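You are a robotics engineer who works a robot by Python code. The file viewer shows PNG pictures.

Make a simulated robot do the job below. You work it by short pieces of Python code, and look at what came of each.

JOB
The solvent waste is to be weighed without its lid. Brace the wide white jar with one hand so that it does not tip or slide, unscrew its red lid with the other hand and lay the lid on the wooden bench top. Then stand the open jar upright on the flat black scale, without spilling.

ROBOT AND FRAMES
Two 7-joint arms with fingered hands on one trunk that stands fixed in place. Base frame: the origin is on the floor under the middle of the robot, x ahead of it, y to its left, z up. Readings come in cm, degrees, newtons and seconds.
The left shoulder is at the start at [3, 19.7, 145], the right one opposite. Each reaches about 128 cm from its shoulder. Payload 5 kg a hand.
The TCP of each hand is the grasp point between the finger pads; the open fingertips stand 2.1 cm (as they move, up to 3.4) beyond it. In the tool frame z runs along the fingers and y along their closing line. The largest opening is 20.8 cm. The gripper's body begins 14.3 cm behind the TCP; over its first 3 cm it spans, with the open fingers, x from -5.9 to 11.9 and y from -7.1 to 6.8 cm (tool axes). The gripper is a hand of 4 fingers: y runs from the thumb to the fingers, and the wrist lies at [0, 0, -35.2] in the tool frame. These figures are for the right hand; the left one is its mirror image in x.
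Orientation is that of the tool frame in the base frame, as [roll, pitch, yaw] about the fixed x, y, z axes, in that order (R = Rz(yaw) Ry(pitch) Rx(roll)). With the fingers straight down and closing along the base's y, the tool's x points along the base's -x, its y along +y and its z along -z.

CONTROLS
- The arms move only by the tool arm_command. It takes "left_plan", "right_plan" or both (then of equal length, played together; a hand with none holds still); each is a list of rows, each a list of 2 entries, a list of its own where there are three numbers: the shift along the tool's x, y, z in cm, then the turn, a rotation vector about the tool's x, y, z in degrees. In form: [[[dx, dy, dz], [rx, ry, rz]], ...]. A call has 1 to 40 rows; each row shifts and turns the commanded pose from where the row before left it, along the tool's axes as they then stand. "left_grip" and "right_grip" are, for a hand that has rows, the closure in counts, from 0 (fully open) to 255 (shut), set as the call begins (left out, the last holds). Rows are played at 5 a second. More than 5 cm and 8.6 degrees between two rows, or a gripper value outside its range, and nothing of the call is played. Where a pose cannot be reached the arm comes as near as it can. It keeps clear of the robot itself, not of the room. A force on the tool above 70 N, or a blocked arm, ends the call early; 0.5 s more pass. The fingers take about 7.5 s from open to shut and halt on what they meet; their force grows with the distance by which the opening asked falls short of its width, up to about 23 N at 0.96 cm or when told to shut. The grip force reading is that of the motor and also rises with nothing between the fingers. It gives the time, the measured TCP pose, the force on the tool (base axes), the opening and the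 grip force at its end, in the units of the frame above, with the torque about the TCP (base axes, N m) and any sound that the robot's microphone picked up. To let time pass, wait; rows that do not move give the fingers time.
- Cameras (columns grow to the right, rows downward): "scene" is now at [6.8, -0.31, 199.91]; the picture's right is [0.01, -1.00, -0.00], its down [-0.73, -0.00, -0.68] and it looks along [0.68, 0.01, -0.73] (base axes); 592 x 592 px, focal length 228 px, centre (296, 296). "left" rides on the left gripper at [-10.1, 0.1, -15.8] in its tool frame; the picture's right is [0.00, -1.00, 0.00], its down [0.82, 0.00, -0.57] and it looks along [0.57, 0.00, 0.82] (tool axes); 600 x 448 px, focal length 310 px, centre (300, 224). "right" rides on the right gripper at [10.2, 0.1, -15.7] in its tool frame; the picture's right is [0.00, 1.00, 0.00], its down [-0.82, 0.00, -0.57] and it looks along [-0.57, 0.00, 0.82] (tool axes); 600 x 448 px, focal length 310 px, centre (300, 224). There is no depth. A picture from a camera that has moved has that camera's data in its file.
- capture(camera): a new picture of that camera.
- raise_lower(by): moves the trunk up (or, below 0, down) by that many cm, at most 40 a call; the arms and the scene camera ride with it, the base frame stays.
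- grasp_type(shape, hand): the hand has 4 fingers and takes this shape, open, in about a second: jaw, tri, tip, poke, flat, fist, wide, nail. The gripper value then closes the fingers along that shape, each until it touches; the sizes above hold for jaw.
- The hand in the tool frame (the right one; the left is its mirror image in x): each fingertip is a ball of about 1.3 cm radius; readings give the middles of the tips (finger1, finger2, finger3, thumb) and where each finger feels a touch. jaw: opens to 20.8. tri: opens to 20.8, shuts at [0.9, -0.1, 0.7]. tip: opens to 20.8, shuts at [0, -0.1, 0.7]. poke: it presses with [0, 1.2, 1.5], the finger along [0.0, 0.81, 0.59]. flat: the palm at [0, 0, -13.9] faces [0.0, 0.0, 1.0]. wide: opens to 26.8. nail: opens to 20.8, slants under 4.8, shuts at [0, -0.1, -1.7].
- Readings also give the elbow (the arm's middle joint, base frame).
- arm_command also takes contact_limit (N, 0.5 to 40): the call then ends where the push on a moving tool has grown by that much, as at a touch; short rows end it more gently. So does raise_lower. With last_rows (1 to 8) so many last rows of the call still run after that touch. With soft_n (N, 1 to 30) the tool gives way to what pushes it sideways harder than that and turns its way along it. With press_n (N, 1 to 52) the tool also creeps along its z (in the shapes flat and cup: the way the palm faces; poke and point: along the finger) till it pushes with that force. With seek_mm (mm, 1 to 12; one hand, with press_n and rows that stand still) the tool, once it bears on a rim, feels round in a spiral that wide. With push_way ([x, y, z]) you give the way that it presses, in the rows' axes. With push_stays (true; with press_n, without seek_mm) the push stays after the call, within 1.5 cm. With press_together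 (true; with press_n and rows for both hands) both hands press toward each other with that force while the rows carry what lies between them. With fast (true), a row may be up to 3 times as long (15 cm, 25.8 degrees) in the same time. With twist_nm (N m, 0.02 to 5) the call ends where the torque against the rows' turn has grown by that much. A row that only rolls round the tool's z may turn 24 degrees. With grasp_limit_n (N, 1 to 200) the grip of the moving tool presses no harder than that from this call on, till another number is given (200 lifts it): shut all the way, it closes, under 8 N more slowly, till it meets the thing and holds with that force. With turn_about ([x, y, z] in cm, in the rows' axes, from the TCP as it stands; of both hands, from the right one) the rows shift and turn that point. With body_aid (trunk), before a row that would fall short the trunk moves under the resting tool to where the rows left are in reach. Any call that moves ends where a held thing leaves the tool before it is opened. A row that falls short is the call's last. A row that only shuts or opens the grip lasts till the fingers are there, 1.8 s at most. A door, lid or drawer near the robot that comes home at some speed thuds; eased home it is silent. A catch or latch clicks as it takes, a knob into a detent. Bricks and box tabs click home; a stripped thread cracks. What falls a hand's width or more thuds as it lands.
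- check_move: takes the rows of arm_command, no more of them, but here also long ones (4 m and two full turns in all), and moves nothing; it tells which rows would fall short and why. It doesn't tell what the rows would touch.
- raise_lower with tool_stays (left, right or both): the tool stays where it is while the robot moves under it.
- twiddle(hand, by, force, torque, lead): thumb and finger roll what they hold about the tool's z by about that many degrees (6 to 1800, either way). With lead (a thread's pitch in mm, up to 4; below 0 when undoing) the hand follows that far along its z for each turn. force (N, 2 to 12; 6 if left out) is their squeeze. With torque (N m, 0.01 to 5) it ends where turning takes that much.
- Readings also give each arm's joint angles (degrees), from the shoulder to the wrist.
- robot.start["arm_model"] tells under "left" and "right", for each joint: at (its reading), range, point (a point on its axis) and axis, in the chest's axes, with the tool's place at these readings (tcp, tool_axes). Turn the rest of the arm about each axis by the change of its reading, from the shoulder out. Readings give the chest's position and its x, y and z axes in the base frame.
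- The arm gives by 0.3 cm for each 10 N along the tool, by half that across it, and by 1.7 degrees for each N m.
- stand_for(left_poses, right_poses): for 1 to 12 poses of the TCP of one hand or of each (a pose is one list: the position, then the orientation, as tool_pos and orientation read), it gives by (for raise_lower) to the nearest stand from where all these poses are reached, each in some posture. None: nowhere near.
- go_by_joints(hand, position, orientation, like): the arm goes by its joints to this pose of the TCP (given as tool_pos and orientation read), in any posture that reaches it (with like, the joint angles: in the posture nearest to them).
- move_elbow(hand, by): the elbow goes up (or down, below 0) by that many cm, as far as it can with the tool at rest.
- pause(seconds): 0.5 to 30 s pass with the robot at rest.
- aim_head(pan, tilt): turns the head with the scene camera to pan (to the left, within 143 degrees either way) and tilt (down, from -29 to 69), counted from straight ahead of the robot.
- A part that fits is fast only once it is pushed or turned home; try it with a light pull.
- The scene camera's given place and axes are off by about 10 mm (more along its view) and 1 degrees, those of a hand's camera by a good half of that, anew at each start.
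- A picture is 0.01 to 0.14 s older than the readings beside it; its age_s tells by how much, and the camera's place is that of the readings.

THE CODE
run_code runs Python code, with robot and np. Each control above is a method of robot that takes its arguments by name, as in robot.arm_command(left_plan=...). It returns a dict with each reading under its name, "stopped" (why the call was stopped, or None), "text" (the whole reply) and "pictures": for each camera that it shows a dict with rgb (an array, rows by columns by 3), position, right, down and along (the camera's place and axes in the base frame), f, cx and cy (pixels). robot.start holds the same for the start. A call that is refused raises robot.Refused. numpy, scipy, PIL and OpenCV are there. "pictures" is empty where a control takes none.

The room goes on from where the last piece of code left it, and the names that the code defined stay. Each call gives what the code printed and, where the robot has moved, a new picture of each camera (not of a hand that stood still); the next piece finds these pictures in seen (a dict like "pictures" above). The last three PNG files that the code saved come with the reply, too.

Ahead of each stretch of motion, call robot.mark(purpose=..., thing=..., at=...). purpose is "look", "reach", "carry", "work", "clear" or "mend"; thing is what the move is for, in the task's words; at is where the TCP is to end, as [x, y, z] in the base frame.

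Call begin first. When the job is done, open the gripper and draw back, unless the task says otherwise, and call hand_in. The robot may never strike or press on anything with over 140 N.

Request:
begin()

```text
The code runs in /workdir/runs/start0.
clock: 0.0
left_tool_pos: [75.22, 1.51, 119.48]
left_orientation: [179.9, -0.1, 179.9]
left_ft_force: [0.2, 0.6, 0.2]
left_moment: [0.0, 0.0, -0.02]
left_grip_width: 20.79
left_grip_force: 0.0
left_shape: jaw
left_fingertips: [[-3.73, 11.64, 0.83], [0.03, 11.68, 0.79], [3.67, 11.63, 0.72], [-0.02, -11.97, 0.47]]
left_joint angles: [-22.6, 48.2, -10.6, 83.1, -13.9, 55.2, 113.7]
left_elbow: [38.73, 16.72, 176.7]
right_tool_pos: [50.45, -57.81, 119.52]
right_orientation: [179.9, -0.1, -179.9]
right_ft_force: [0.7, 0.3, -0.1]
right_moment: [-0.01, -0.01, -0.02]
right_grip_width: 20.78
right_grip_force: 0.1
right_shape: jaw
right_fingertips: [[3.69, 11.63, 0.87], [-0.02, 11.57, 0.86], [-3.81, 11.54, 0.95], [-0.04, -11.82, 0.59]]
right_joint angles: [35.4, 17.1, 1.2, 108.1, -23.8, 45.6, -108.9]
right_elbow: [17.82, -44.79, 183.03]
trunk travel left (down, up): [-30.3, 18.7]
chest position: [0.53, -0.27, 144.84]
chest axes: [[1.0, -0.0002, -0.0038], [0.0002, 1.0, 0.0018], [0.0038, -0.0018, 1.0]]
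head pan, tilt: [0.4, 46.6]
at 0 s; pictures: scene, right, left
```

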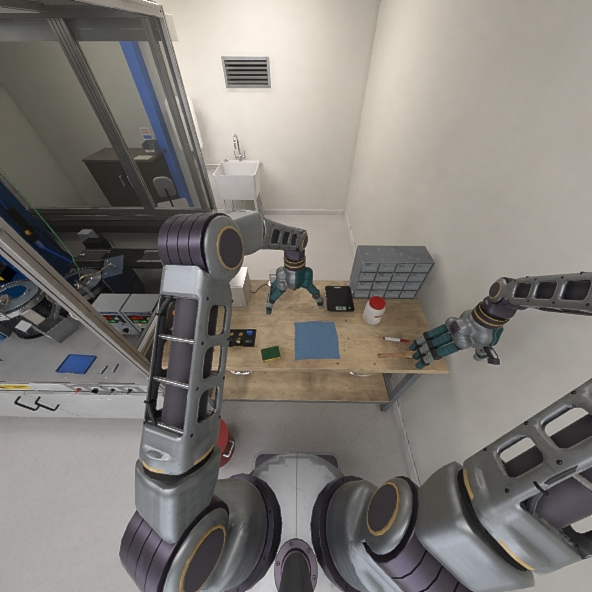

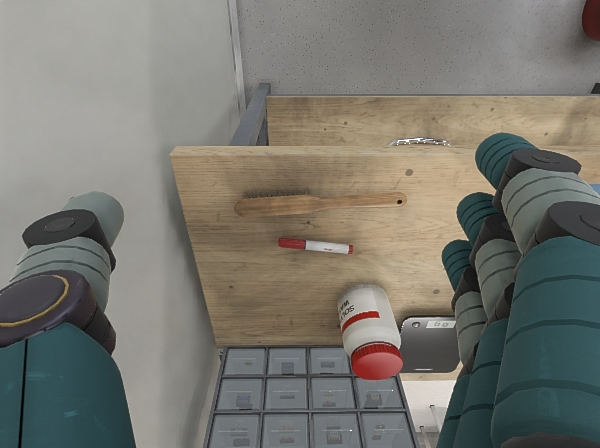

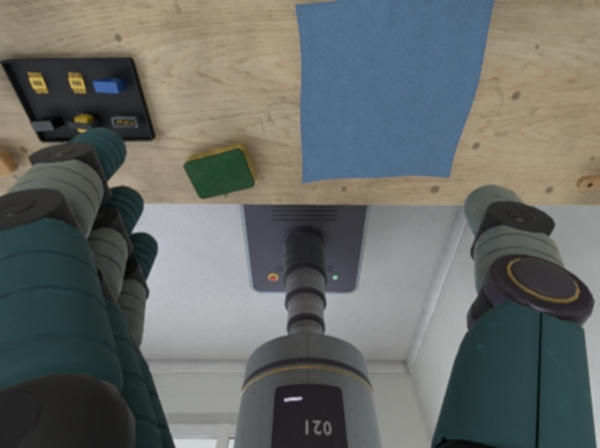

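```python
from PIL import Image
import json
print(robot.start.keys())
for k,p in robot.start['pictures'].items():
    print(k,{a:(np.round(b,4).tolist() if a!='rgb' else b.shape) for a,b in p.items()})
print(json.dumps(robot.start['arm_model'],default=lambda o:np.array(o).tolist()))
P0=robot.start['pictures']
def crop(p,box,s,name):
    im=Image.fromarray(np.asarray(p['rgb']).astype('uint8')).crop(box)
    im=im.resize((int(im.width*s),int(im.height*s)),Image.BICUBIC); im.save(name)
crop(P0['scene'],(280,230,460,390),6,'a.png')
crop(P0['right'],(280,240,480,440),5,'b.png')
```

```text
dict_keys(['stopped', 'text', 'clock', 'left_tool_pos', 'left_orientation', 'left_ft_force', 'left_moment', 'left_grip_width', 'left_grip_force', 'left_shape', 'left_fingertips', 'left_joint angles', 'left_elbow', 'right_tool_pos', 'right_orientation', 'right_ft_force', 'right_moment', 'right_grip_width', 'right_grip_force', 'right_shape', 'right_fingertips', 'right_joint angles', 'right_elbow', 'trunk travel left (down, up)', 'chest position', 'chest axes', 'head pan, tilt', 'pictures', 'arm_model'])
scene {'position': [6.8, -0.31, 199.91], 'right': [0.0069, -1.0, -0.0019], 'down': [-0.7289, -0.0037, -0.6846], 'along': [0.6845, 0.0061, -0.7289], 'f': 227.6, 'cx': 296.0, 'cy': 296.0, 'age_s': 0.12, 'rgb': (592, 592, 3)}
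right {'position': [40.12, -57.76, 135.13], 'right': [0.0049, 1.0, 0.0014], 'down': [0.8209, -0.0049, 0.5711], 'along': [0.5711, -0.0016, -0.8209], 'f': 309.9, 'cx': 300.0, 'cy': 224.0, 'age_s': 0.132, 'rgb': (448, 600, 3)}
left {'position': [85.36, 1.55, 135.37], 'right': [0.0034, -1.0, -0.0017], 'down': [-0.82, -0.0037, 0.5724], 'along': [-0.5724, -0.0005, -0.82], 'f': 309.9, 'cx': 300.0, 'cy': 224.0, 'age_s': 0.135, 'rgb': (448, 600, 3)}
{"left": {"at": [-22.61, 48.21, -10.63, 83.06, -13.95, 55.21, 113.67], "range": [[-129.0, 129.0], [-84.0, 118.0], [-147.0, 147.0], [2.0, 147.0], [-164.0, 164.0], [-115.0, 115.0], [-172.0, 172.0]], "point": [[2.51, 13.82, -16.56], [2.45, 19.96, 0.15], [12.29, 19.39, 10.58], [38.17, 16.65, 32.09], [51.43, 11.97, 27.56], [74.12, 2.02, 10.6], [74.17, 2.0, 3.6]], "axis": [[-0.0036, 0.3446, 0.9387], [0.3856, 0.8666, -0.3167], [-0.6856, 0.0394, -0.7269], [0.2651, 0.9435, -0.1989], [-0.7558, 0.3314, 0.5647], [0.4016, 0.9158, 0.0001], [-0.0066, 0.0028, 1.0]], "slides": [false, false, false, false, false, false, false], "tcp": [74.36, 1.92, -24.61], "tool_axes": [[-1.0, 0.0002, -0.0066], [0.0002, 1.0, -0.0028], [0.0066, -0.0028, -1.0]]}, "right": {"at": [35.44, 17.06, 1.24, 108.1, -23.82, 45.59, -108.89], "range": [[-129.0, 129.0], [-84.0, 118.0], [-147.0, 147.0], [2.0, 147.0], [-164.0, 164.0], [-115.0, 115.0], [-172.0, 172.0]], "point": [[2.51, -13.35, -16.51], [2.45, -19.42, 0.22], [5.83, -26.4, 12.3], [17.15, -44.41, 38.51], [28.79, -50.24, 31.53], [49.22, -57.25, 10.67], [49.27, -57.27, 3.67]], "axis": [[0.0036, 0.3412, -0.94], [0.5788, 0.7658, 0.2802], [0.2358, -0.4861, 0.8415], [0.5618, 0.7748, 0.2901], [0.6805, -0.2333, -0.6947], [0.3239, 0.9461, -0.0004], [0.0067, -0.0027, -1.0]], "slides": [false, false, false, false, false, false, false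], "tcp": [49.46, -57.34, -24.54], "tool_axes": [[-1.0, 0.0001, -0.0067], [0.0001, 1.0, -0.0027], [0.0067, -0.0027, -1.0]]}}
at 0 s; pictures: a.png, b.png
```

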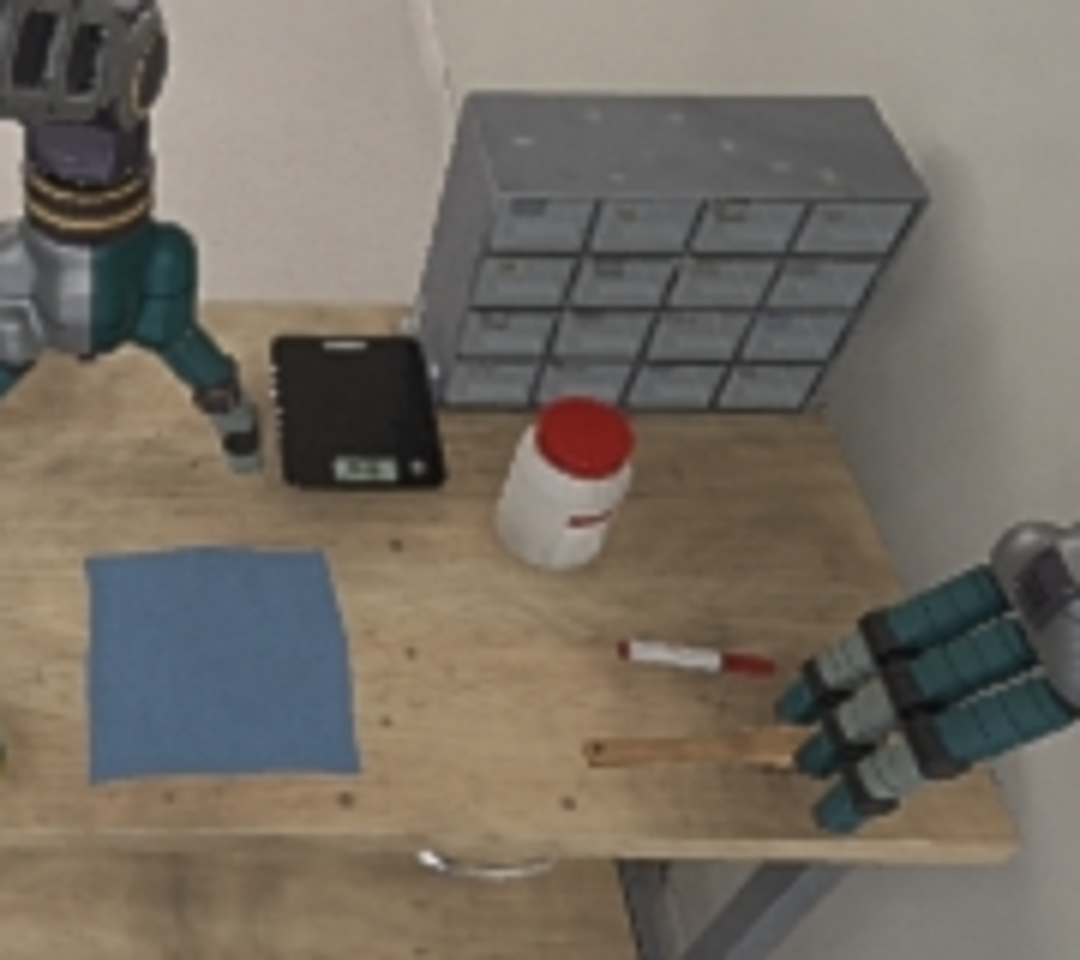

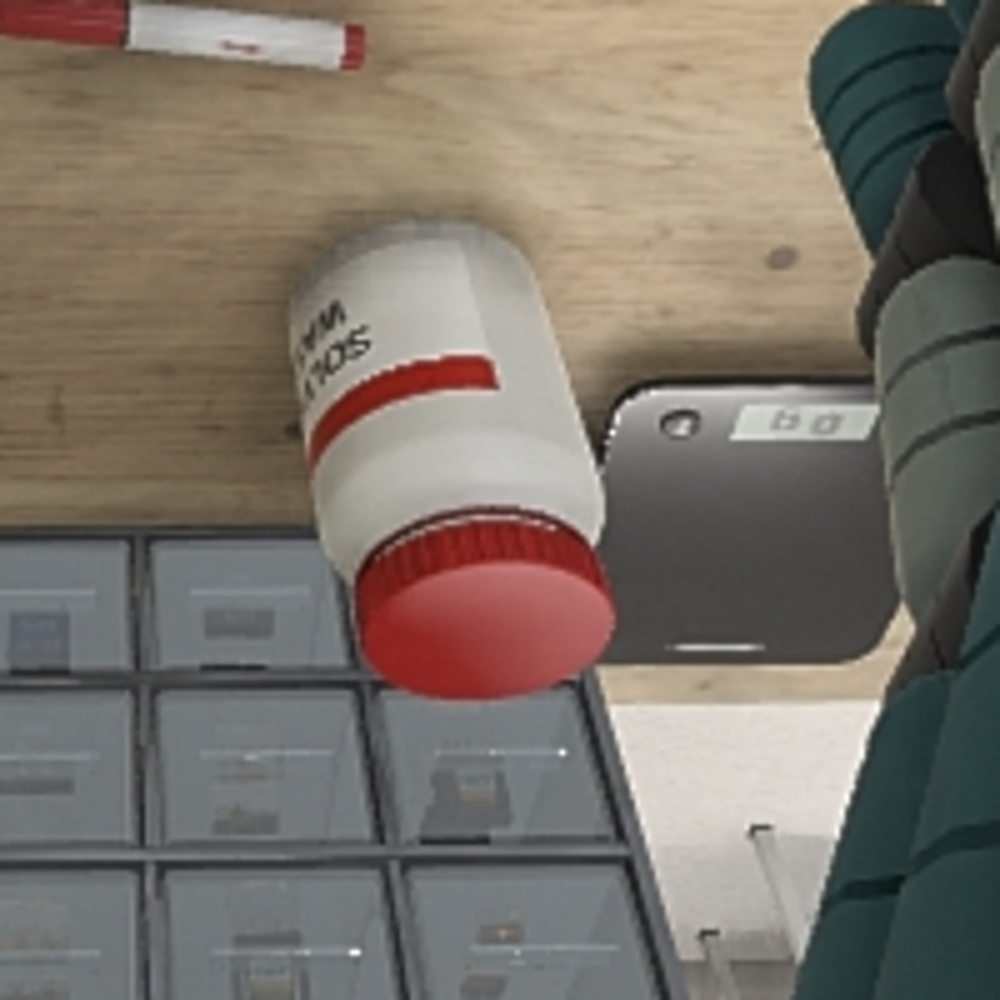

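```python
from scipy.spatial.transform import Rotation as Rot
def ray(p,u,v):
    d=np.array(p['along'])+np.array(p['right'])*(u-p['cx'])/p['f']+np.array(p['down'])*(v-p['cy'])/p['f']
    return np.array(p['position'],float),d/np.linalg.norm(d)
def tri(*obs):
    A=np.zeros((3,3));b=np.zeros(3);rs=[]
    for p,u,v in obs:
        o,d=ray(p,u,v);M=np.eye(3)-np.outer(d,d);A+=M;b+=M@o;rs.append((o,M))
    x=np.linalg.solve(A,b)
    return np.round(x,2),[round(float(np.linalg.norm(M@(x-o))),2) for o,M in rs]
def onz(p,u,v,z):
    o,d=ray(p,u,v);return o+d*(z-o[2])/d[2]
def proj(p,X):
    d=np.array(X,float)-np.array(p['position']);z=d@np.array(p['along'])
    return np.stack([p['cx']+p['f']*(d@np.array(p['right']))/z,p['cy']+p['f']*(d@np.array(p['down']))/z],-1)
S,Rr,L=P0['scene'],P0['right'],P0['left']
s=lambda a,b:(S,280+a/6,230+b/6)
r=lambda a,b:(Rr,280+a/5,240+b/5)
print('hole',tri(s(597,748),(Rr,400,201.5),(L,588,183)), tri((Rr,400,201.5),(L,588,183)))
print('marker',tri(s(620,650),r(364,47)))
print('lid',tri(s(585,434),r(488,630)))
print('knot',tri(s(396,544),r(780,258)))
print('knot2',tri(s(568,803),(Rr,409,172.5)))
print('corner',tri(s(1015,840),(Rr,172,153)))
print('cloth',tri(s(92,783),(L,303,182)),tri(s(360,770),(L,449,177)),tri(s(85,557),(L,296,5)))
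print('button',tri(s(418,467),r(680,423)))
crop(L,(300,0,600,224),3.5,'a.png')
crop(Rr,(150,120,450,344),3.5,'b.png')
crop(S,(200,220,460,420),4,'c.png')
```

```text
hole (array([ 64.51, -42.15,  94.03]), [0.63, 0.29, 0.83]) (array([ 64.31, -42.04,  93.71]), [0.52, 0.52])
marker (array([ 76.58, -48.22,  91.22]), [0.15, 0.15])
lid (array([ 90.82, -44.66, 105.39]), [0.13, 0.13])
knot (array([ 89.41, -29.43,  90.01]), [0.35, 0.35])
knot2 (array([ 61.88, -40.4 ,  89.96]), [0.2, 0.2])
corner (array([ 58.4 , -77.14,  90.38]), [0.36, 0.36])
cloth (array([62.88,  0.85, 91.61]), [0.23, 0.23]) (array([ 63.95, -22.07,  91.73]), [0.47, 0.47]) (array([85.6 ,  1.78, 93.31]), [0.28, 0.28])
button (array([ 97.78, -32.53,  91.98]), [0.4, 0.4])
at 0 s; pictures: a.png, b.png, c.png
```

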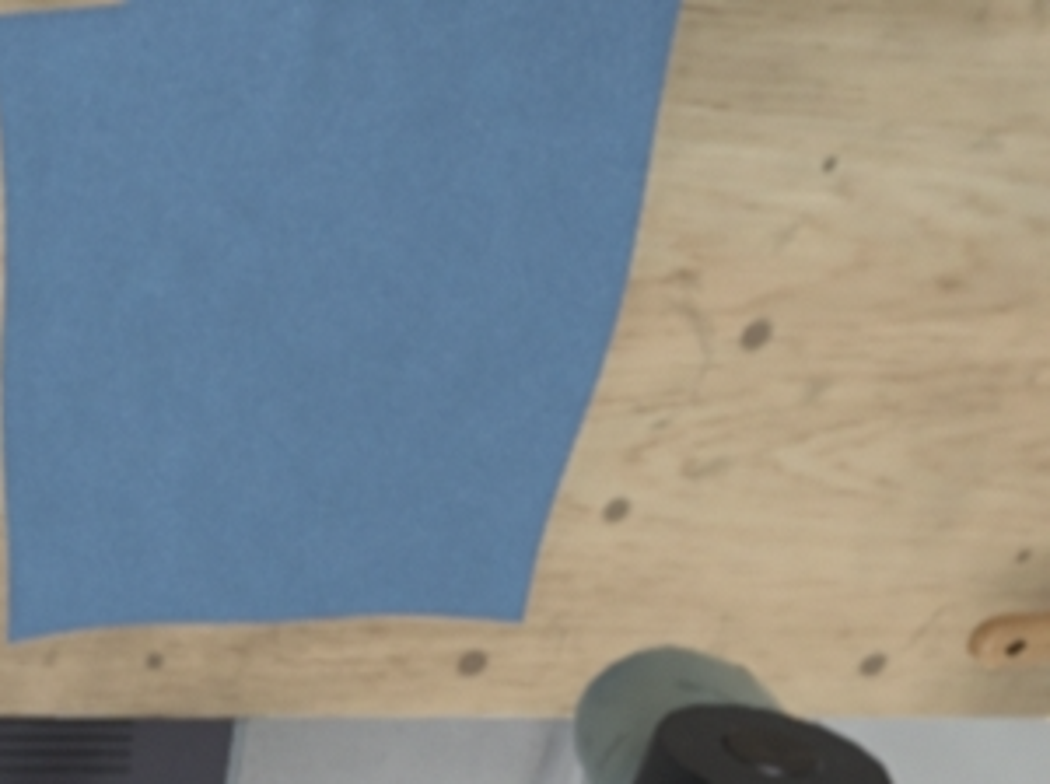

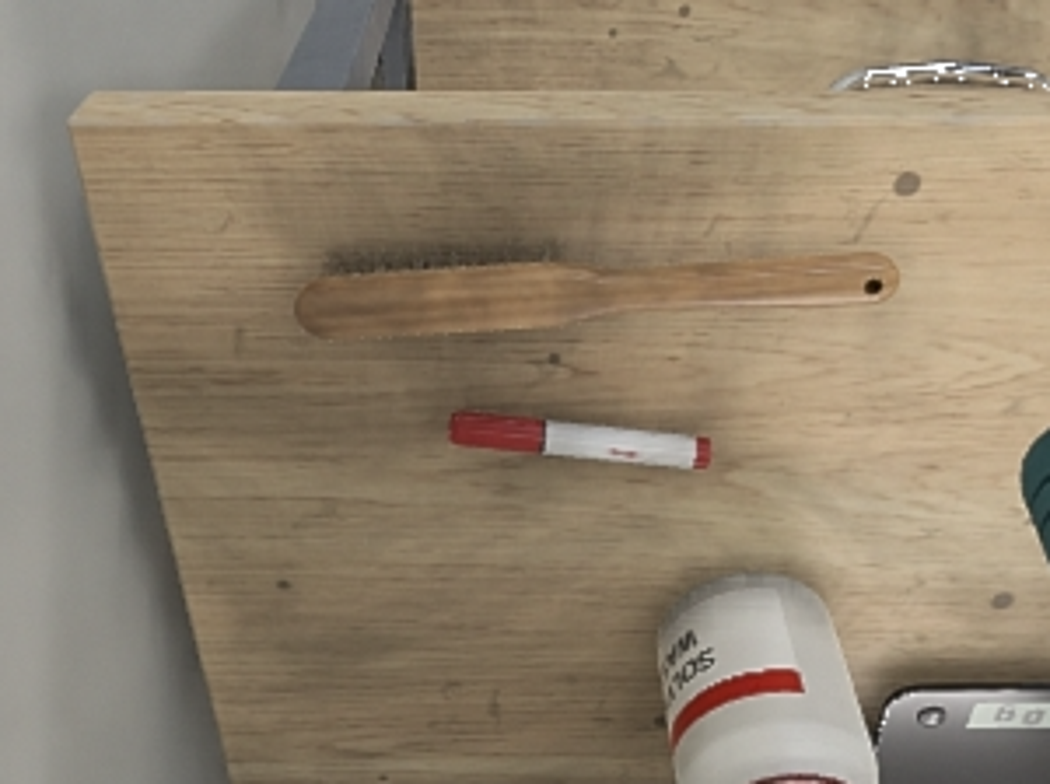

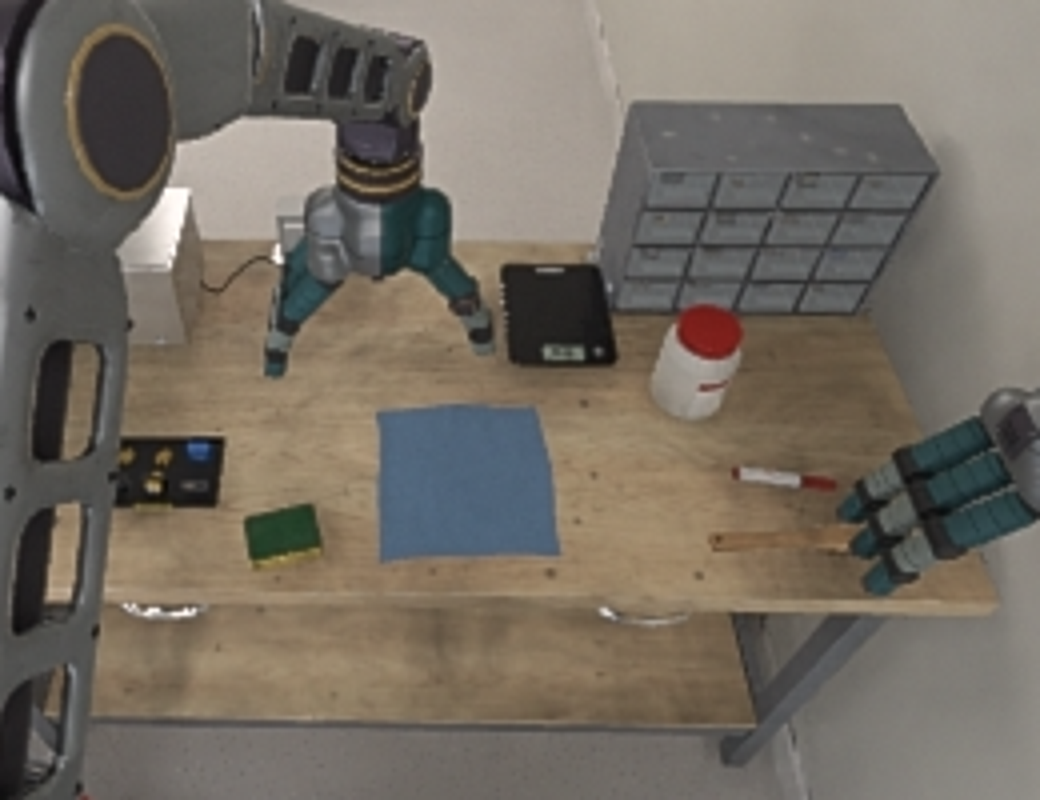

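```python
from scipy.optimize import least_squares
def avgcap(cam,n=6):
    ps=[robot.capture(camera=cam)['pictures'][cam] for i in range(n)]
    p=dict(ps[-1]);p['rgb']=np.mean([np.asarray(q['rgb'],float) for q in ps],0);return p
S,Rr,L=avgcap('scene'),avgcap('right'),avgcap('left')
s=lambda a,b:('S',280+a/6,230+b/6)
r=lambda a,b:('R',280+a/5,240+b/5)
r2=lambda a,b:('R',150+a/3.5,120+b/3.5)
l=lambda a,b:('L',300+a/3.5,b/3.5)
feats=[(1,[l(472,663),s(346,800)]),(1,[l(154,661),s(169,797)]),(1,[l(616,510),s(386,722)]),(1,[l(756,334),s(411,653)]),
(1,[l(873,664),s(568,803),r2(907,183)]),(0,[l(1015,648),r2(873,287),s(597,748)]),(1,[s(396,544),r(780,258)]),
(1,[s(1017,843),r2(69,125)]),(0,[s(418,467),r(680,423)]),(0,[s(618,650),r2(711,453)]),(0,[s(776,668),r2(449,428)]),(0,[s(722,660),r2(545,438)]),
(1,[s(92,783),l(10,641)]),(1,[s(360,771),l(523,622)]),(1,[s(85,557),('L',296,5)])]
def adj(p,x):
    q=dict(p);R=Rot.from_rotvec(np.radians(x[3:6])).as_matrix()
    q['position']=np.array(p['position'])+x[:3]
    for k in('right','down','along'):q[k]=R@np.array(p[k])
    return q
C0={'S':S,'R':Rr,'L':L}
X0=np.array([tri(*[(C0[c],u,v) for c,u,v in o])[0] for f,o in feats])
def res(x):
    C={'S':adj(S,x[0:6]),'R':adj(Rr,x[6:12]),'L':adj(L,x[12:18])};zb=x[18];X=x[19:].reshape(-1,3);e=[]
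    for (f,o),P in zip(feats,X):
        for c,u,v in o:e+=list((proj(C[c],P)-[u,v])/0.5)
        if f:e.append((P[2]-zb)/0.1)
    e+=list(x[0:3]/0.8)+list(x[3:6]/0.7)+list(x[6:9]/0.45)+list(x[9:12]/0.4)+list(x[12:15]/0.45)+list(x[15:18]/0.4)
    return np.array(e)
sol=least_squares(res,np.r_[np.zeros(18),90.5,X0.ravel()])
x=sol.x;print(np.round(x[:18].reshape(3,6),2),x[18],sol.cost,np.sqrt(np.linalg.inv(sol.jac.T@sol.jac)[18,18]));print(np.round(x[19:].reshape(-1,3),1))
Sa,Ra,La=adj(S,x[0:6]),adj(Rr,x[6:12]),adj(L,x[12:18])
print('lid',tri((Sa,)+s(585,434)[1:],(Ra,)+r(488,630)[1:]))
crop(S,(315,275,395,335),13,'a.png')
crop(Rr,(325,275,425,390),9,'b.png')
```

```text
[[-0.05  0.04 -0.13 -0.3   0.54  0.52]
 [-0.27  0.19 -0.14  0.14  0.05  0.12]
 [ 0.28 -0.2   0.18 -0.19 -0.14  0.06]] 90.13091797728848 4.651985465480705 0.5912402853742491
[[ 61.1 -21.2  90.1]
 [ 61.2  -6.1  90.1]
 [ 68.7 -25.6  90.1]
 [ 75.9 -28.7  90.1]
 [ 61.2 -40.2  90.1]
 [ 64.2 -42.3  94.2]
 [ 88.3 -29.2  90.1]
 [ 58.2 -77.3  90.1]
 [ 96.7 -32.2  91.9]
 [ 75.9 -47.8  91.3]
 [ 73.6 -61.3  92. ]
 [ 74.1 -56.5  92.2]
 [ 62.2   0.7  90.1]
 [ 63.4 -22.9  90.2]
 [ 86.    1.8  90.1]]
lid (array([ 90.04, -44.27, 105.27]), [0.1, 0.1])
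at 0 s; pictures: a.png, b.png
```

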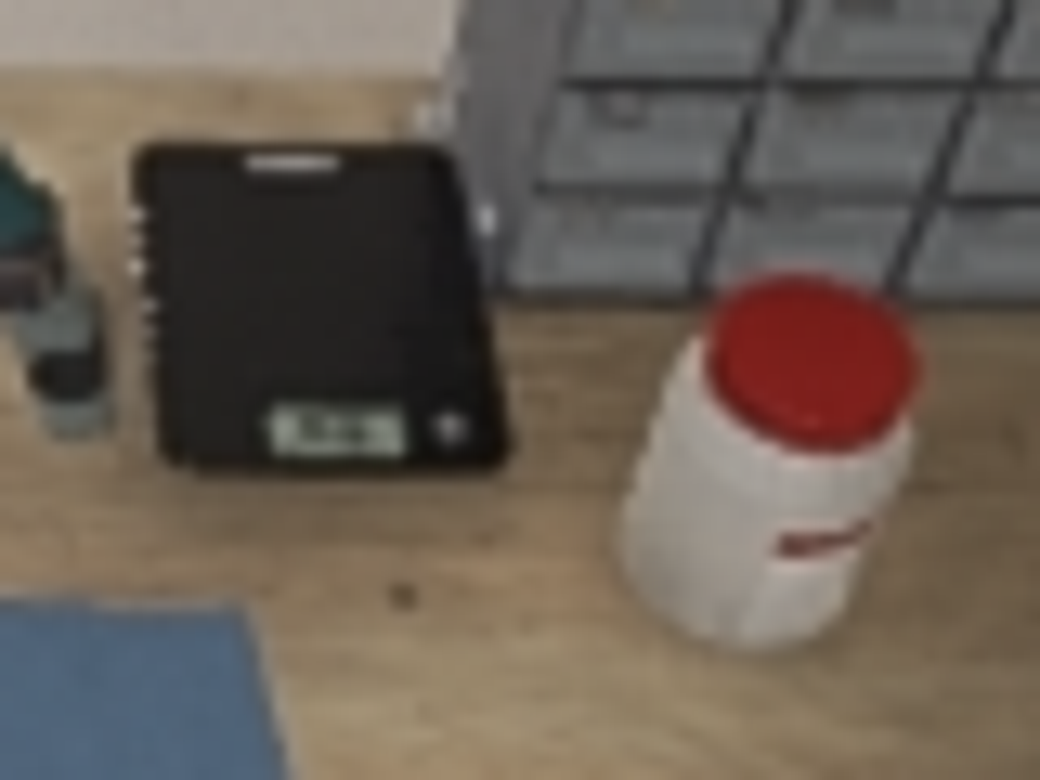

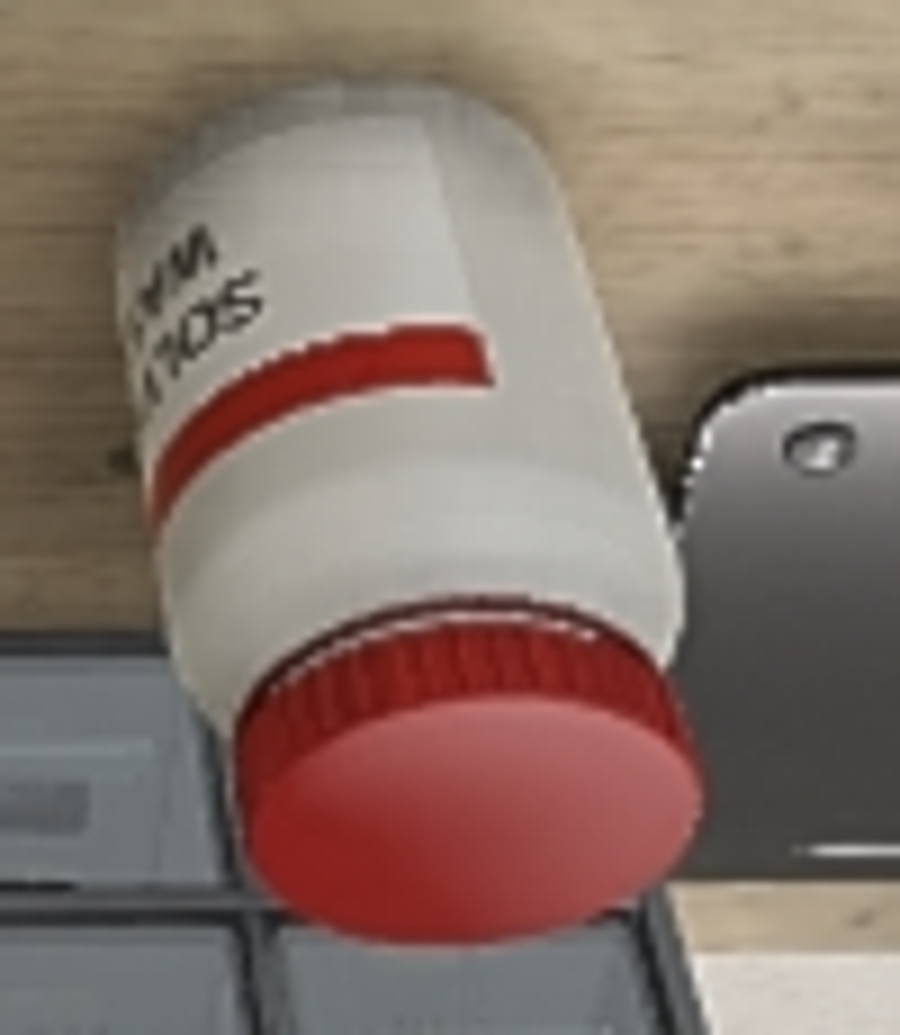

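```python
from PIL import ImageDraw
def circ(c,r,z,n=90):
    t=np.linspace(0,2*np.pi,n);return np.c_[c[0]+r*np.cos(t),c[1]+r*np.sin(t),np.full(n,z)]
def over(p,box,sc,curves,name):
    im=Image.fromarray(np.asarray(p['rgb']).astype('uint8')).crop(box);im=im.resize((int(im.width*sc),int(im.height*sc)),Image.BICUBIC)
    d=ImageDraw.Draw(im)
    for i,c in enumerate(curves):
        q=(proj(p,c)-box[:2])*sc;d.line([tuple(a) for a in q],fill=['lime','cyan','yellow','blue','magenta','orange'][i%6],width=1)
    im.save(name)
def fitc(pts):
    pts=np.array(pts)[:,:2];A=np.c_[2*pts,np.ones(len(pts))];w=np.linalg.lstsq(A,(pts**2).sum(1),rcond=None)[0];return np.round(w[:2],2),round(np.sqrt(w[2]+w[:2]@w[:2]),2)
print(fitc([onz(Ra,325+a/9,275+b/9,105.27) for a,b in[(500,694),(620,712),(703,800),(640,895),(440,946),(300,915),(247,840),(350,728)]]))
J=np.array([90.0,-44.3])
cv=[circ(J,4.3,105.3),circ(J,4.35,103.5),circ(J,5.25,90.4),circ(J,5.25,100.7)]
over(Ra,(325,275,425,390),9,cv,'b.png');over(Sa,(315,275,395,335),13,cv,'a.png')
for a,b in[(133,143),(450,143),(512,458),(160,458),(270,402),(405,402)]:print('scale',np.round(onz(Sa,315+a/13,275+b/13,91.9),1))
print('scaleR',[np.round(onz(Ra,280+a/5,240+b/5,91.9),1) for a,b in[(800,386),(607,440),(715,662),(900,610),(730,441)]])
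print('cab bottom',np.round(onz(Sa,315+500/13,275+303/13,90.1),1),np.round(onz(Ra,300,345.5,90.1),1))
for a,b in[(497,195),(928,198)]:
    o,d=ray(Sa,280+a/6,230+b/6);print('cab top',np.round(o+d*(107-o[0])/d[0],1))
```

```text
(array([ 90.48, -44.23]), np.float64(4.31))
scale [115.6 -18.5  91.9]
scale [116.  -34.9  91.9]
scale [ 95.  -34.8  91.9]
scale [ 94.7 -18.3  91.9]
scale [ 98.2 -23.8  91.9]
scale [ 98.4 -30.3  91.9]
scaleR [array([ 94.3, -27.5,  91.9]), array([ 97.9, -35.1,  91.9]), array([115.9, -26.3,  91.9]), array([111.3, -18.3,  91.9]), array([ 98. , -29.7,  91.9])]
cab bottom [106.5 -36.4  90.1] [106.9 -57.6  90.1]
cab top [107.  -36.2 119.3]
cab top [107.  -75.9 119.6]
at 0 s; pictures: b.png, a.png
```

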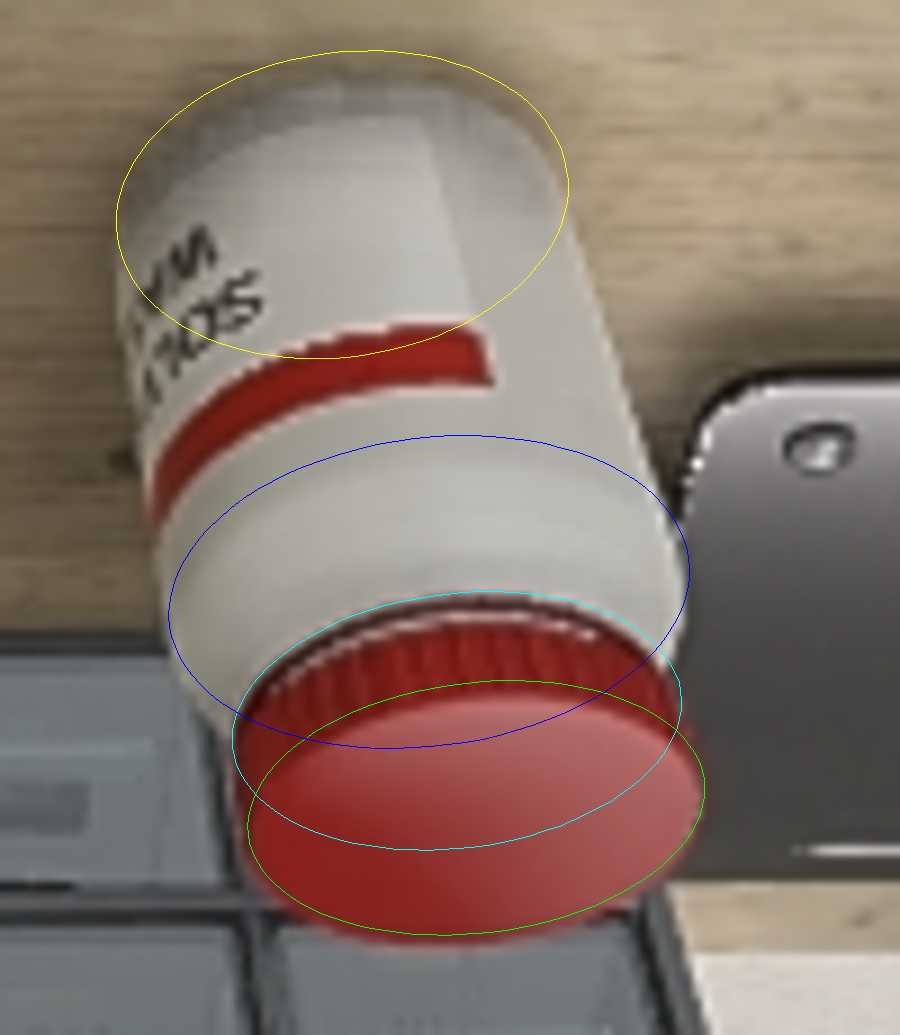

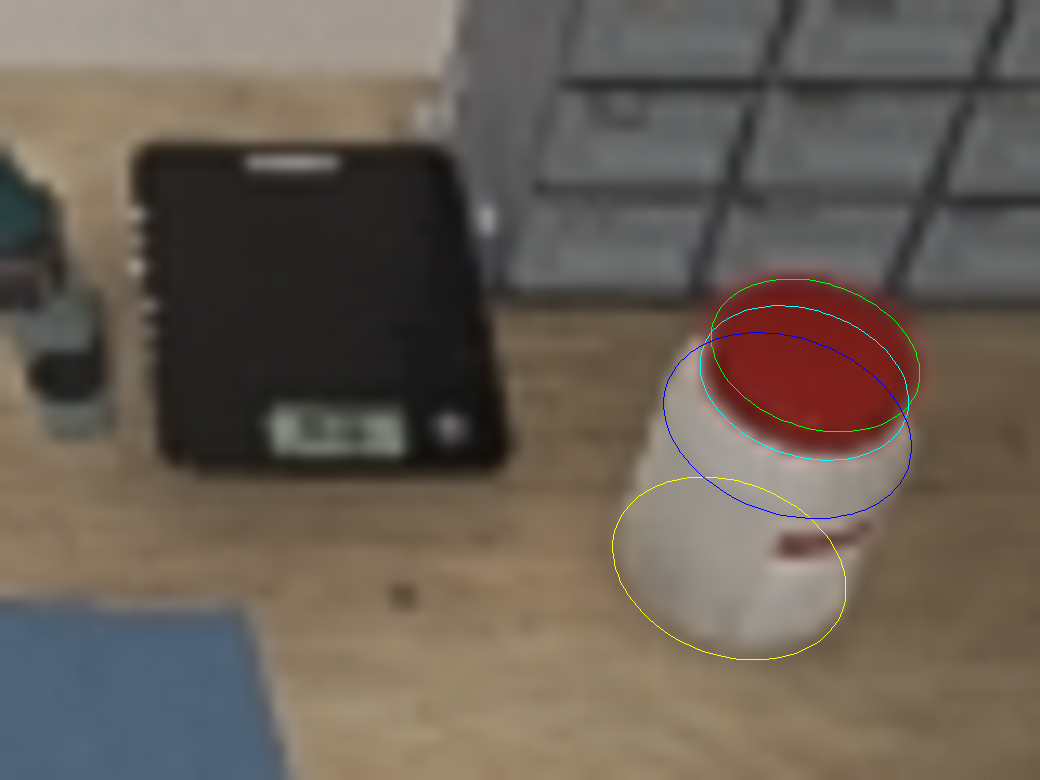

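```python
J=np.array([90.5,-44.25])
AM=robot.start['arm_model'];last=robot.start
def pose(rd,h):return np.array(rd[h+'_tool_pos'],float),Rot.from_euler('xyz',rd[h+'_orientation'],degrees=True)
def fk(h,q,rd=None,dz=0):
    rd=rd or last;m=AM[h];R=np.eye(3);t=np.zeros(3);pts=[]
    for i in range(7):
        p=np.array(m['point'][i]);a=np.array(m['axis'][i]);a=a/np.linalg.norm(a);pts.append(R@p+t)
        Ri=Rot.from_rotvec(a*np.radians(q[i]-m['at'][i])).as_matrix();t=t+R@(p-Ri@p);R=R@Ri
    C=np.array(rd['chest axes']).T;c=np.array(rd['chest position'])+[0,0,dz]
    return C@(R@np.array(m['tcp'])+t)+c,Rot.from_matrix(C@R@np.array(m['tool_axes']).T),np.array(pts)@C.T+c
def ik(h,P,R,q0,dz=0):
    def f(q):
        p,r,_=fk(h,q,dz=dz);return np.r_[p-P,np.degrees((r*R.inv()).as_rotvec()),0.003*(q-q0)]
    rg=np.array(AM[h]['range']);so=least_squares(f,np.clip(q0,rg[:,0]+.1,rg[:,1]-.1),bounds=(rg[:,0],rg[:,1]));return so.x,np.linalg.norm(so.fun[:6])
def side(yaw,tilt):
    y,t=np.radians([yaw,tilt]);z=np.array([np.cos(y)*np.cos(t),np.sin(y)*np.cos(t),-np.sin(t)]);yy=np.array([-np.sin(y),np.cos(y),0]);return Rot.from_matrix(np.c_[np.cross(yy,z),yy,z])
def down(yaw):return Rot.from_euler('xyz',[180,0,yaw],degrees=True)
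def pl(P,R):return [float(a) for a in P]+[float(a) for a in R.as_euler('xyz',degrees=True)]
ql=np.array(last['left_joint angles']);qr=np.array(last['right_joint angles'])
for dz in(0,-8,-12):
    print('dz',dz)
    for h,P,R,q0 in[('left',[90,-44,96.6],side(-40,12),ql),('left',[106,-26.3,98.4],side(-30,12),ql),('right',[90.5,-44.25,105.6],down(180),qr),('right',[90.5,-44.25,111],down(180),qr),('right',[84,-61,92],down(200),qr),('right',[82.5,-60,92],down(200),qr)]:
        q,e=ik(h,np.array(P),R,q0,dz);print(h,P,np.round(q),round(e,2),np.round(fk(h,q,dz=dz)[2][3]))
print(robot.stand_for(left_poses=[pl([90,-44,96.6],side(-40,12)),pl([106,-26.3,98.4],side(-30,12))],right_poses=[pl([90.5,-44.25,105.6],down(180)),pl([84,-61,92],down(200))])['text'])
```

```text
dz 0
left [90, -44, 96.6] [-28. 101. -10.  59. -11. -48.  88.] 0.0 [ 44.  -5. 140.]
left [106, -26.3, 98.4] [-16. 100. -12.  47. -17. -39.  93.] 0.0 [ 48.   4. 137.]
right [90.5, -44.25, 105.6] [  16.   72.    2.   31.  -22.   72. -100.] 0.01 [ 48. -35. 150.]
right [90.5, -44.25, 111] [  15.   69.    2.   31.  -22.   76. -100.] 0.01 [ 48. -35. 153.]
right [84, -61, 92] [  29.   86.    4.   12.  -23.   73. -135.] 0.24 [ 45. -41. 136.]
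right [82.5, -60, 92] [  30.   77.    5.   31.  -24.   64. -130.] 0.01 [ 44. -44. 143.]
dz -8
left [90, -44, 96.6] [-31.  92. -10.  69.  -9. -48.  88.] 0.0 [ 44.  -5. 140.]
left [106, -26.3, 98.4] [-19.  91. -12.  58. -15. -40.  93.] 0.0 [ 48.   4. 138.]
right [90.5, -44.25, 105.6] [  15.   68.    2.   31.  -22.   77. -100.] 0.01 [ 47. -35. 146.]
right [90.5, -44.25, 111] [  13.   66.    2.   28.  -22.   82. -100.] 0.01 [ 47. -35. 148.]
right [84, -61, 92] [  29.   74.    5.   27.  -24.   71. -131.] 0.01 [ 45. -44. 138.]
right [82.5, -60, 92] [  29.   69.    5.   39.  -25.   65. -129.] 0.01 [ 44. -45. 142.]
dz -12
left [90, -44, 96.6] [-33.  87. -11.  73.  -9. -47.  88.] 0.0 [ 44.  -5. 140.]
left [106, -26.3, 98.4] [-20.  86. -12.  62. -15. -39.  93.] 0.0 [ 48.   4. 137.]
right [90.5, -44.25, 105.6] [  14.   66.    2.   29.  -22.   81. -100.] 0.01 [ 47. -35. 144.]
right [90.5, -44.25, 111] [  12.   66.    3.   23.  -22.   87. -101.] 0.02 [ 47. -34. 145.]
right [84, -61, 92] [  28.   70.    5.   30.  -24.   72. -131.] 0.01 [ 44. -44. 137.]
right [82.5, -60, 92] [  28.   65.    5.   40.  -24.   67. -128.] 0.01 [ 43. -45. 141.]
by: None
at 0 s; pictures: scene
```

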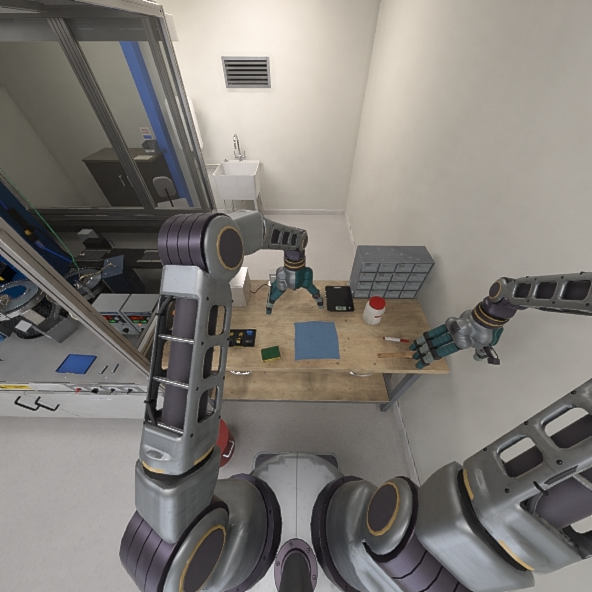

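```python
for h,P,R in[('left',[90,-44,96.6],side(-40,12)),('left',[106,-26.3,98.4],side(-30,12)),('right',[90.5,-44.25,105.6],down(180)),('right',[90.5,-44.25,110],down(180)),('right',[88,-44.25,105.6],down(180)),('right',[84,-61,92],down(200)),('right',[82.5,-60,92],down(200)),('right',[82,-57,92],down(200)),('right',[74,-36,92],down(200))]:
    print(h,P,robot.stand_for(**{h+'_poses':[pl(P,R)]})['text'])
def row(a,b):
    return [[float(v) for v in a[1].inv().apply(np.array(b[0],float)-a[0])],[float(v) for v in np.degrees((a[1].inv()*b[1]).as_rotvec())]]
def rows(ps):return [row((np.array(a[0],float),a[1]),b) for a,b in zip(ps[:-1],ps[1:])]
print(robot.check_move(right_plan=rows([pose(last,'right'),([90.5,-44.25,112],down(180)),([90.5,-44.25,105.6],down(180)),([90.5,-44.25,109],down(180)),([82.5,-60,106],down(180)),([82.5,-60,92],down(180))]))['text'])
print(robot.check_move(left_plan=rows([pose(last,'left'),([80,-35,99],side(-40,12)),([90,-44,96.6],side(-40,12)),([106,-26.3,101],side(-30,12)),([106,-26.3,98.4],side(-30,12))]))['text'])
```

```text
left [90, -44, 96.6] by: -30.0
left [106, -26.3, 98.4] by: -30.0
right [90.5, -44.25, 105.6] by: None
right [90.5, -44.25, 110] by: None
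right [88, -44.25, 105.6] by: None
right [84, -61, 92] by: None
right [82.5, -60, 92] by: None
right [82, -57, 92] by: -10.0
right [74, -36, 92] by: -10.0
every row is in reach
right fingertips at the last pose, as now bent (base frame): [[78.7, -48.4, 91.4], [82.4, -48.4, 91.4], [86.1, -48.4, 91.4], [82.3, -71.9, 91.7]]
every row is in reach
left fingertips at the last pose, as now bent (base frame): [[113.2, -16.8, 102.2], [112.5, -16.5, 98.5], [111.8, -16.1, 94.9], [100.5, -36.9, 98.6]]
at 0 s; pictures: scene
```

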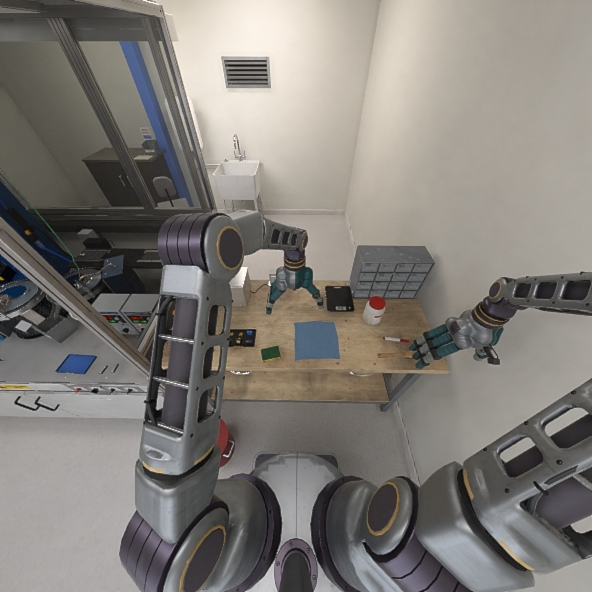

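```python
RL=side(-40,12);dL=np.array([np.cos(np.radians(-40)),np.sin(np.radians(-40)),0])
GL=np.r_[J,96.8]-1.2*dL;PL=np.r_[J,98.5]-12*dL
lp=[pose(last,'left'),(PL*0.5+0.5*pose(last,'left')[0],side(-20,50)),(PL,RL),(GL,RL)]+[(GL,RL)]*7
rp=[pose(last,'right'),([70,-50,116],down(50)),([*J,112],down(-82)),([*J,112],down(-82)),([*J,106],down(-82)),([*J,106],down(30)),([*J,106],down(140)),([*J,106],down(243)),([*J,110],down(243)),([83,-60.5,106],down(215)),([83,-60.5,92.5],down(215))]
print(robot.check_move(left_plan=rows(lp),right_plan=rows(rp))['text'])
```

```text
every row is in reach
left fingertips at the last pose, as now bent (base frame): [[98.3, -35.4, 100.5], [97.7, -35.0, 96.9], [97.1, -34.5, 93.3], [82.4, -53.0, 97.0]]
right fingertips at the last pose, as now bent (base frame): [[73.2, -53.1, 91.9], [76.2, -51.0, 91.9], [79.2, -48.8, 91.9], [89.6, -70.2, 92.2]]
at 0 s; pictures: scene
```

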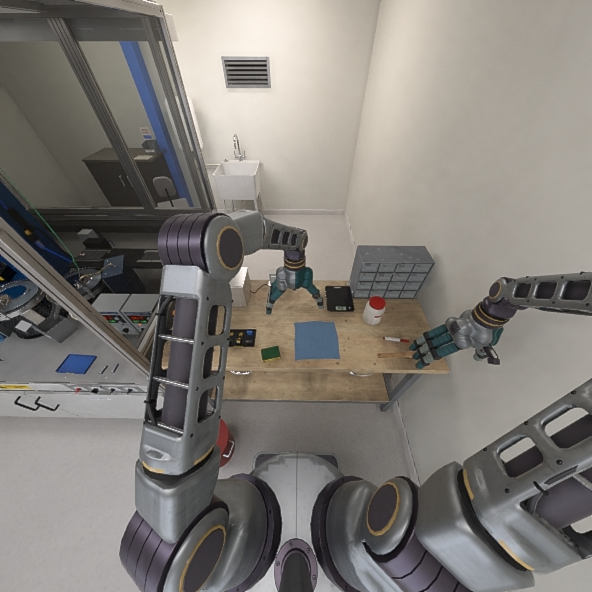

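```python
def ease(n,k=4):
    w=np.minimum(np.minimum(np.arange(1,n+1),np.arange(n,0,-1))/k,1);return np.r_[0,np.cumsum(w)/w.sum()]
def bez(pts,t):
    pts=[np.array(p,float) for p in pts]
    while len(pts)>1:pts=[a*(1-t)+b*t for a,b in zip(pts[:-1],pts[1:])]
    return pts[0]
def slerp(a,b,t):return a*Rot.from_rotvec((a.inv()*b).as_rotvec()*t)
def mx(rw):return np.round(np.linalg.norm(np.array(rw),axis=2).max(0),2)
cmd={h:pose(last,h) for h in('left','right')}
T=ease(34,4)
lp=[(bez([cmd['left'][0],PL-8*dL+[0,0,3],PL],t),slerp(cmd['left'][1],RL,t)) for t in T]
rp=[(bez([cmd['right'][0],[80,-46,118],[*J,112]],t),Rot.from_euler('z',-262*t,degrees=True)*slerp(cmd['right'][1],down(180),t)) for t in T]
print(mx(rows(lp)),mx(rows(rp)))
c=robot.check_move(left_plan=rows(lp),right_plan=rows(rp));print(c['text'])
if c['text'].startswith('every row'):
    robot.mark(purpose='reach',thing='wide white jar and its red lid',at=[float(v) for v in PL])
    last=robot.arm_command(left_plan=rows(lp),right_plan=rows(rp),left_grip=65,right_grip=105)
    cmd={'left':lp[-1],'right':rp[-1]};print(last['text'])
```

```text
[2.29 2.78] [1.97 8.45]
every row is in reach
left fingertips at the last pose, as now bent (base frame): [[90.0, -28.5, 102.2], [89.4, -28.1, 98.6], [88.8, -27.6, 95.0], [74.0, -46.1, 98.7]]
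right fingertips at the last pose, as now bent (base frame): [[79.4, -49.4, 111.4], [78.8, -45.8, 111.4], [78.3, -42.1, 111.4], [102.1, -42.5, 111.7]]
clock: 8.5
left_tool_pos: [81.32, -36.58, 98.75]
left_orientation: [-178.8, 77.8, 141.4]
left_ft_force: [0.6, 0.0, 0.5]
left_moment: [0.0, 0.0, 0.02]
left_grip_width: 15.56
left_grip_force: 0.1
left_shape: jaw
left_fingertips: [[-3.77, 8.95, 0.9], [0.0, 9.06, 0.88], [3.71, 9.05, 0.93], [-0.04, -9.21, 0.64]]
left_joint angles: [-42.5, 94.7, -25.9, 87.4, -2.0, -66.7, 101.7]
left_elbow: [39.1, -11.76, 148.23]
right_tool_pos: [90.25, -44.23, 112.32]
right_orientation: [179.9, 0.1, -81.8]
right_ft_force: [-0.5, -0.6, 1.1]
right_moment: [0.01, -0.04, -0.02]
right_grip_width: 12.27
right_grip_force: 0.1
right_shape: jaw
right_fingertips: [[3.69, 7.42, 0.76], [0.11, 7.32, 0.84], [-3.74, 7.37, 0.87], [-0.05, -7.7, 0.65]]
right_joint angles: [1.6, 69.8, -44.6, 36.9, 23.2, 74.1, 148.7]
right_elbow: [48.88, -28.26, 156.46]
left joints allow a turn about the tool's z of: [0.0, -170.0]
right joints allow a turn about the tool's z of: [20.0, -340.0]
trunk travel left (down, up): [-30.3, 18.7]
chest position: [0.79, -0.28, 144.92]
chest axes: [[1.0, 0.0, -0.0048], [0.0, 1.0, 0.0023], [0.0048, -0.0023, 1.0]]
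head pan, tilt: [0.4, 46.6]
at 8 s; pictures: scene, right, left
```

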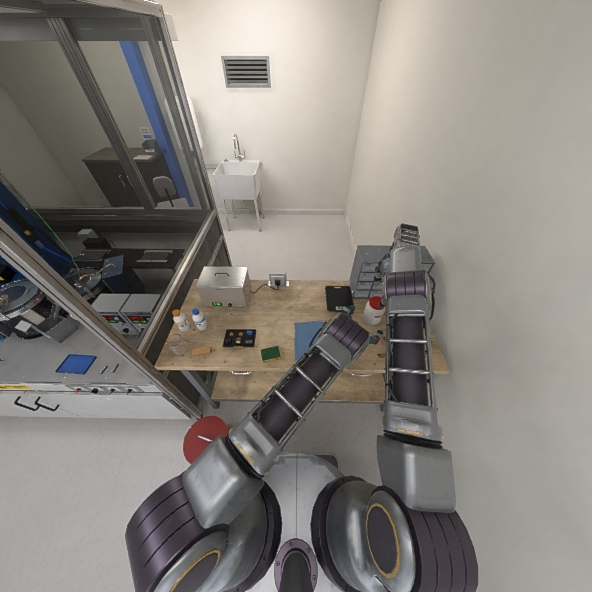

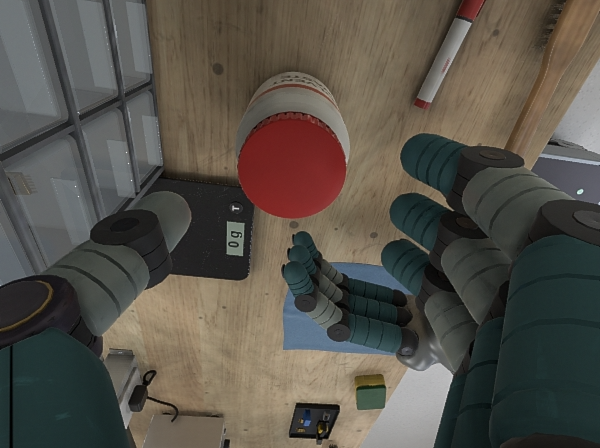

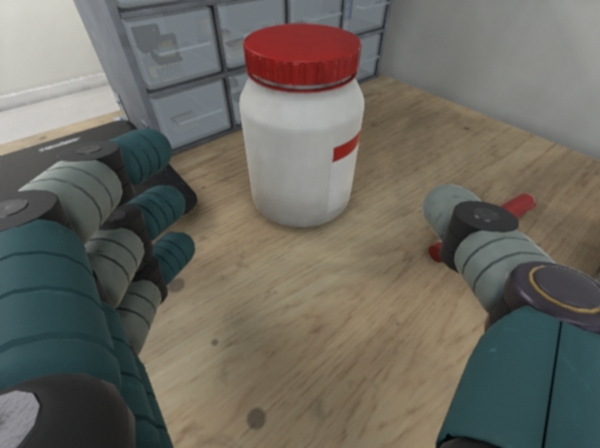

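```python
R1,L1=avgcap('right',4),avgcap('left',4)
cv=[circ(J,4.3,105.3),circ(J,4.35,103.6),circ(J,5.25,90.9),circ(J,5.25,101.2)]
over(R1,(215,60,375,230),6,cv,'a.png');over(L1,(210,10,400,240),4.5,cv,'b.png')
for p in(R1,L1):print({k:np.round(p[k],3).tolist() for k in('position','along')})
```

```text
{'position': [91.53, -54.3, 127.87], 'along': [-0.08, 0.567, -0.82]}
{'position': [71.36, -27.81, 112.01], 'along': [0.52, -0.442, -0.731]}
at 8 s; pictures: a.png, b.png
```

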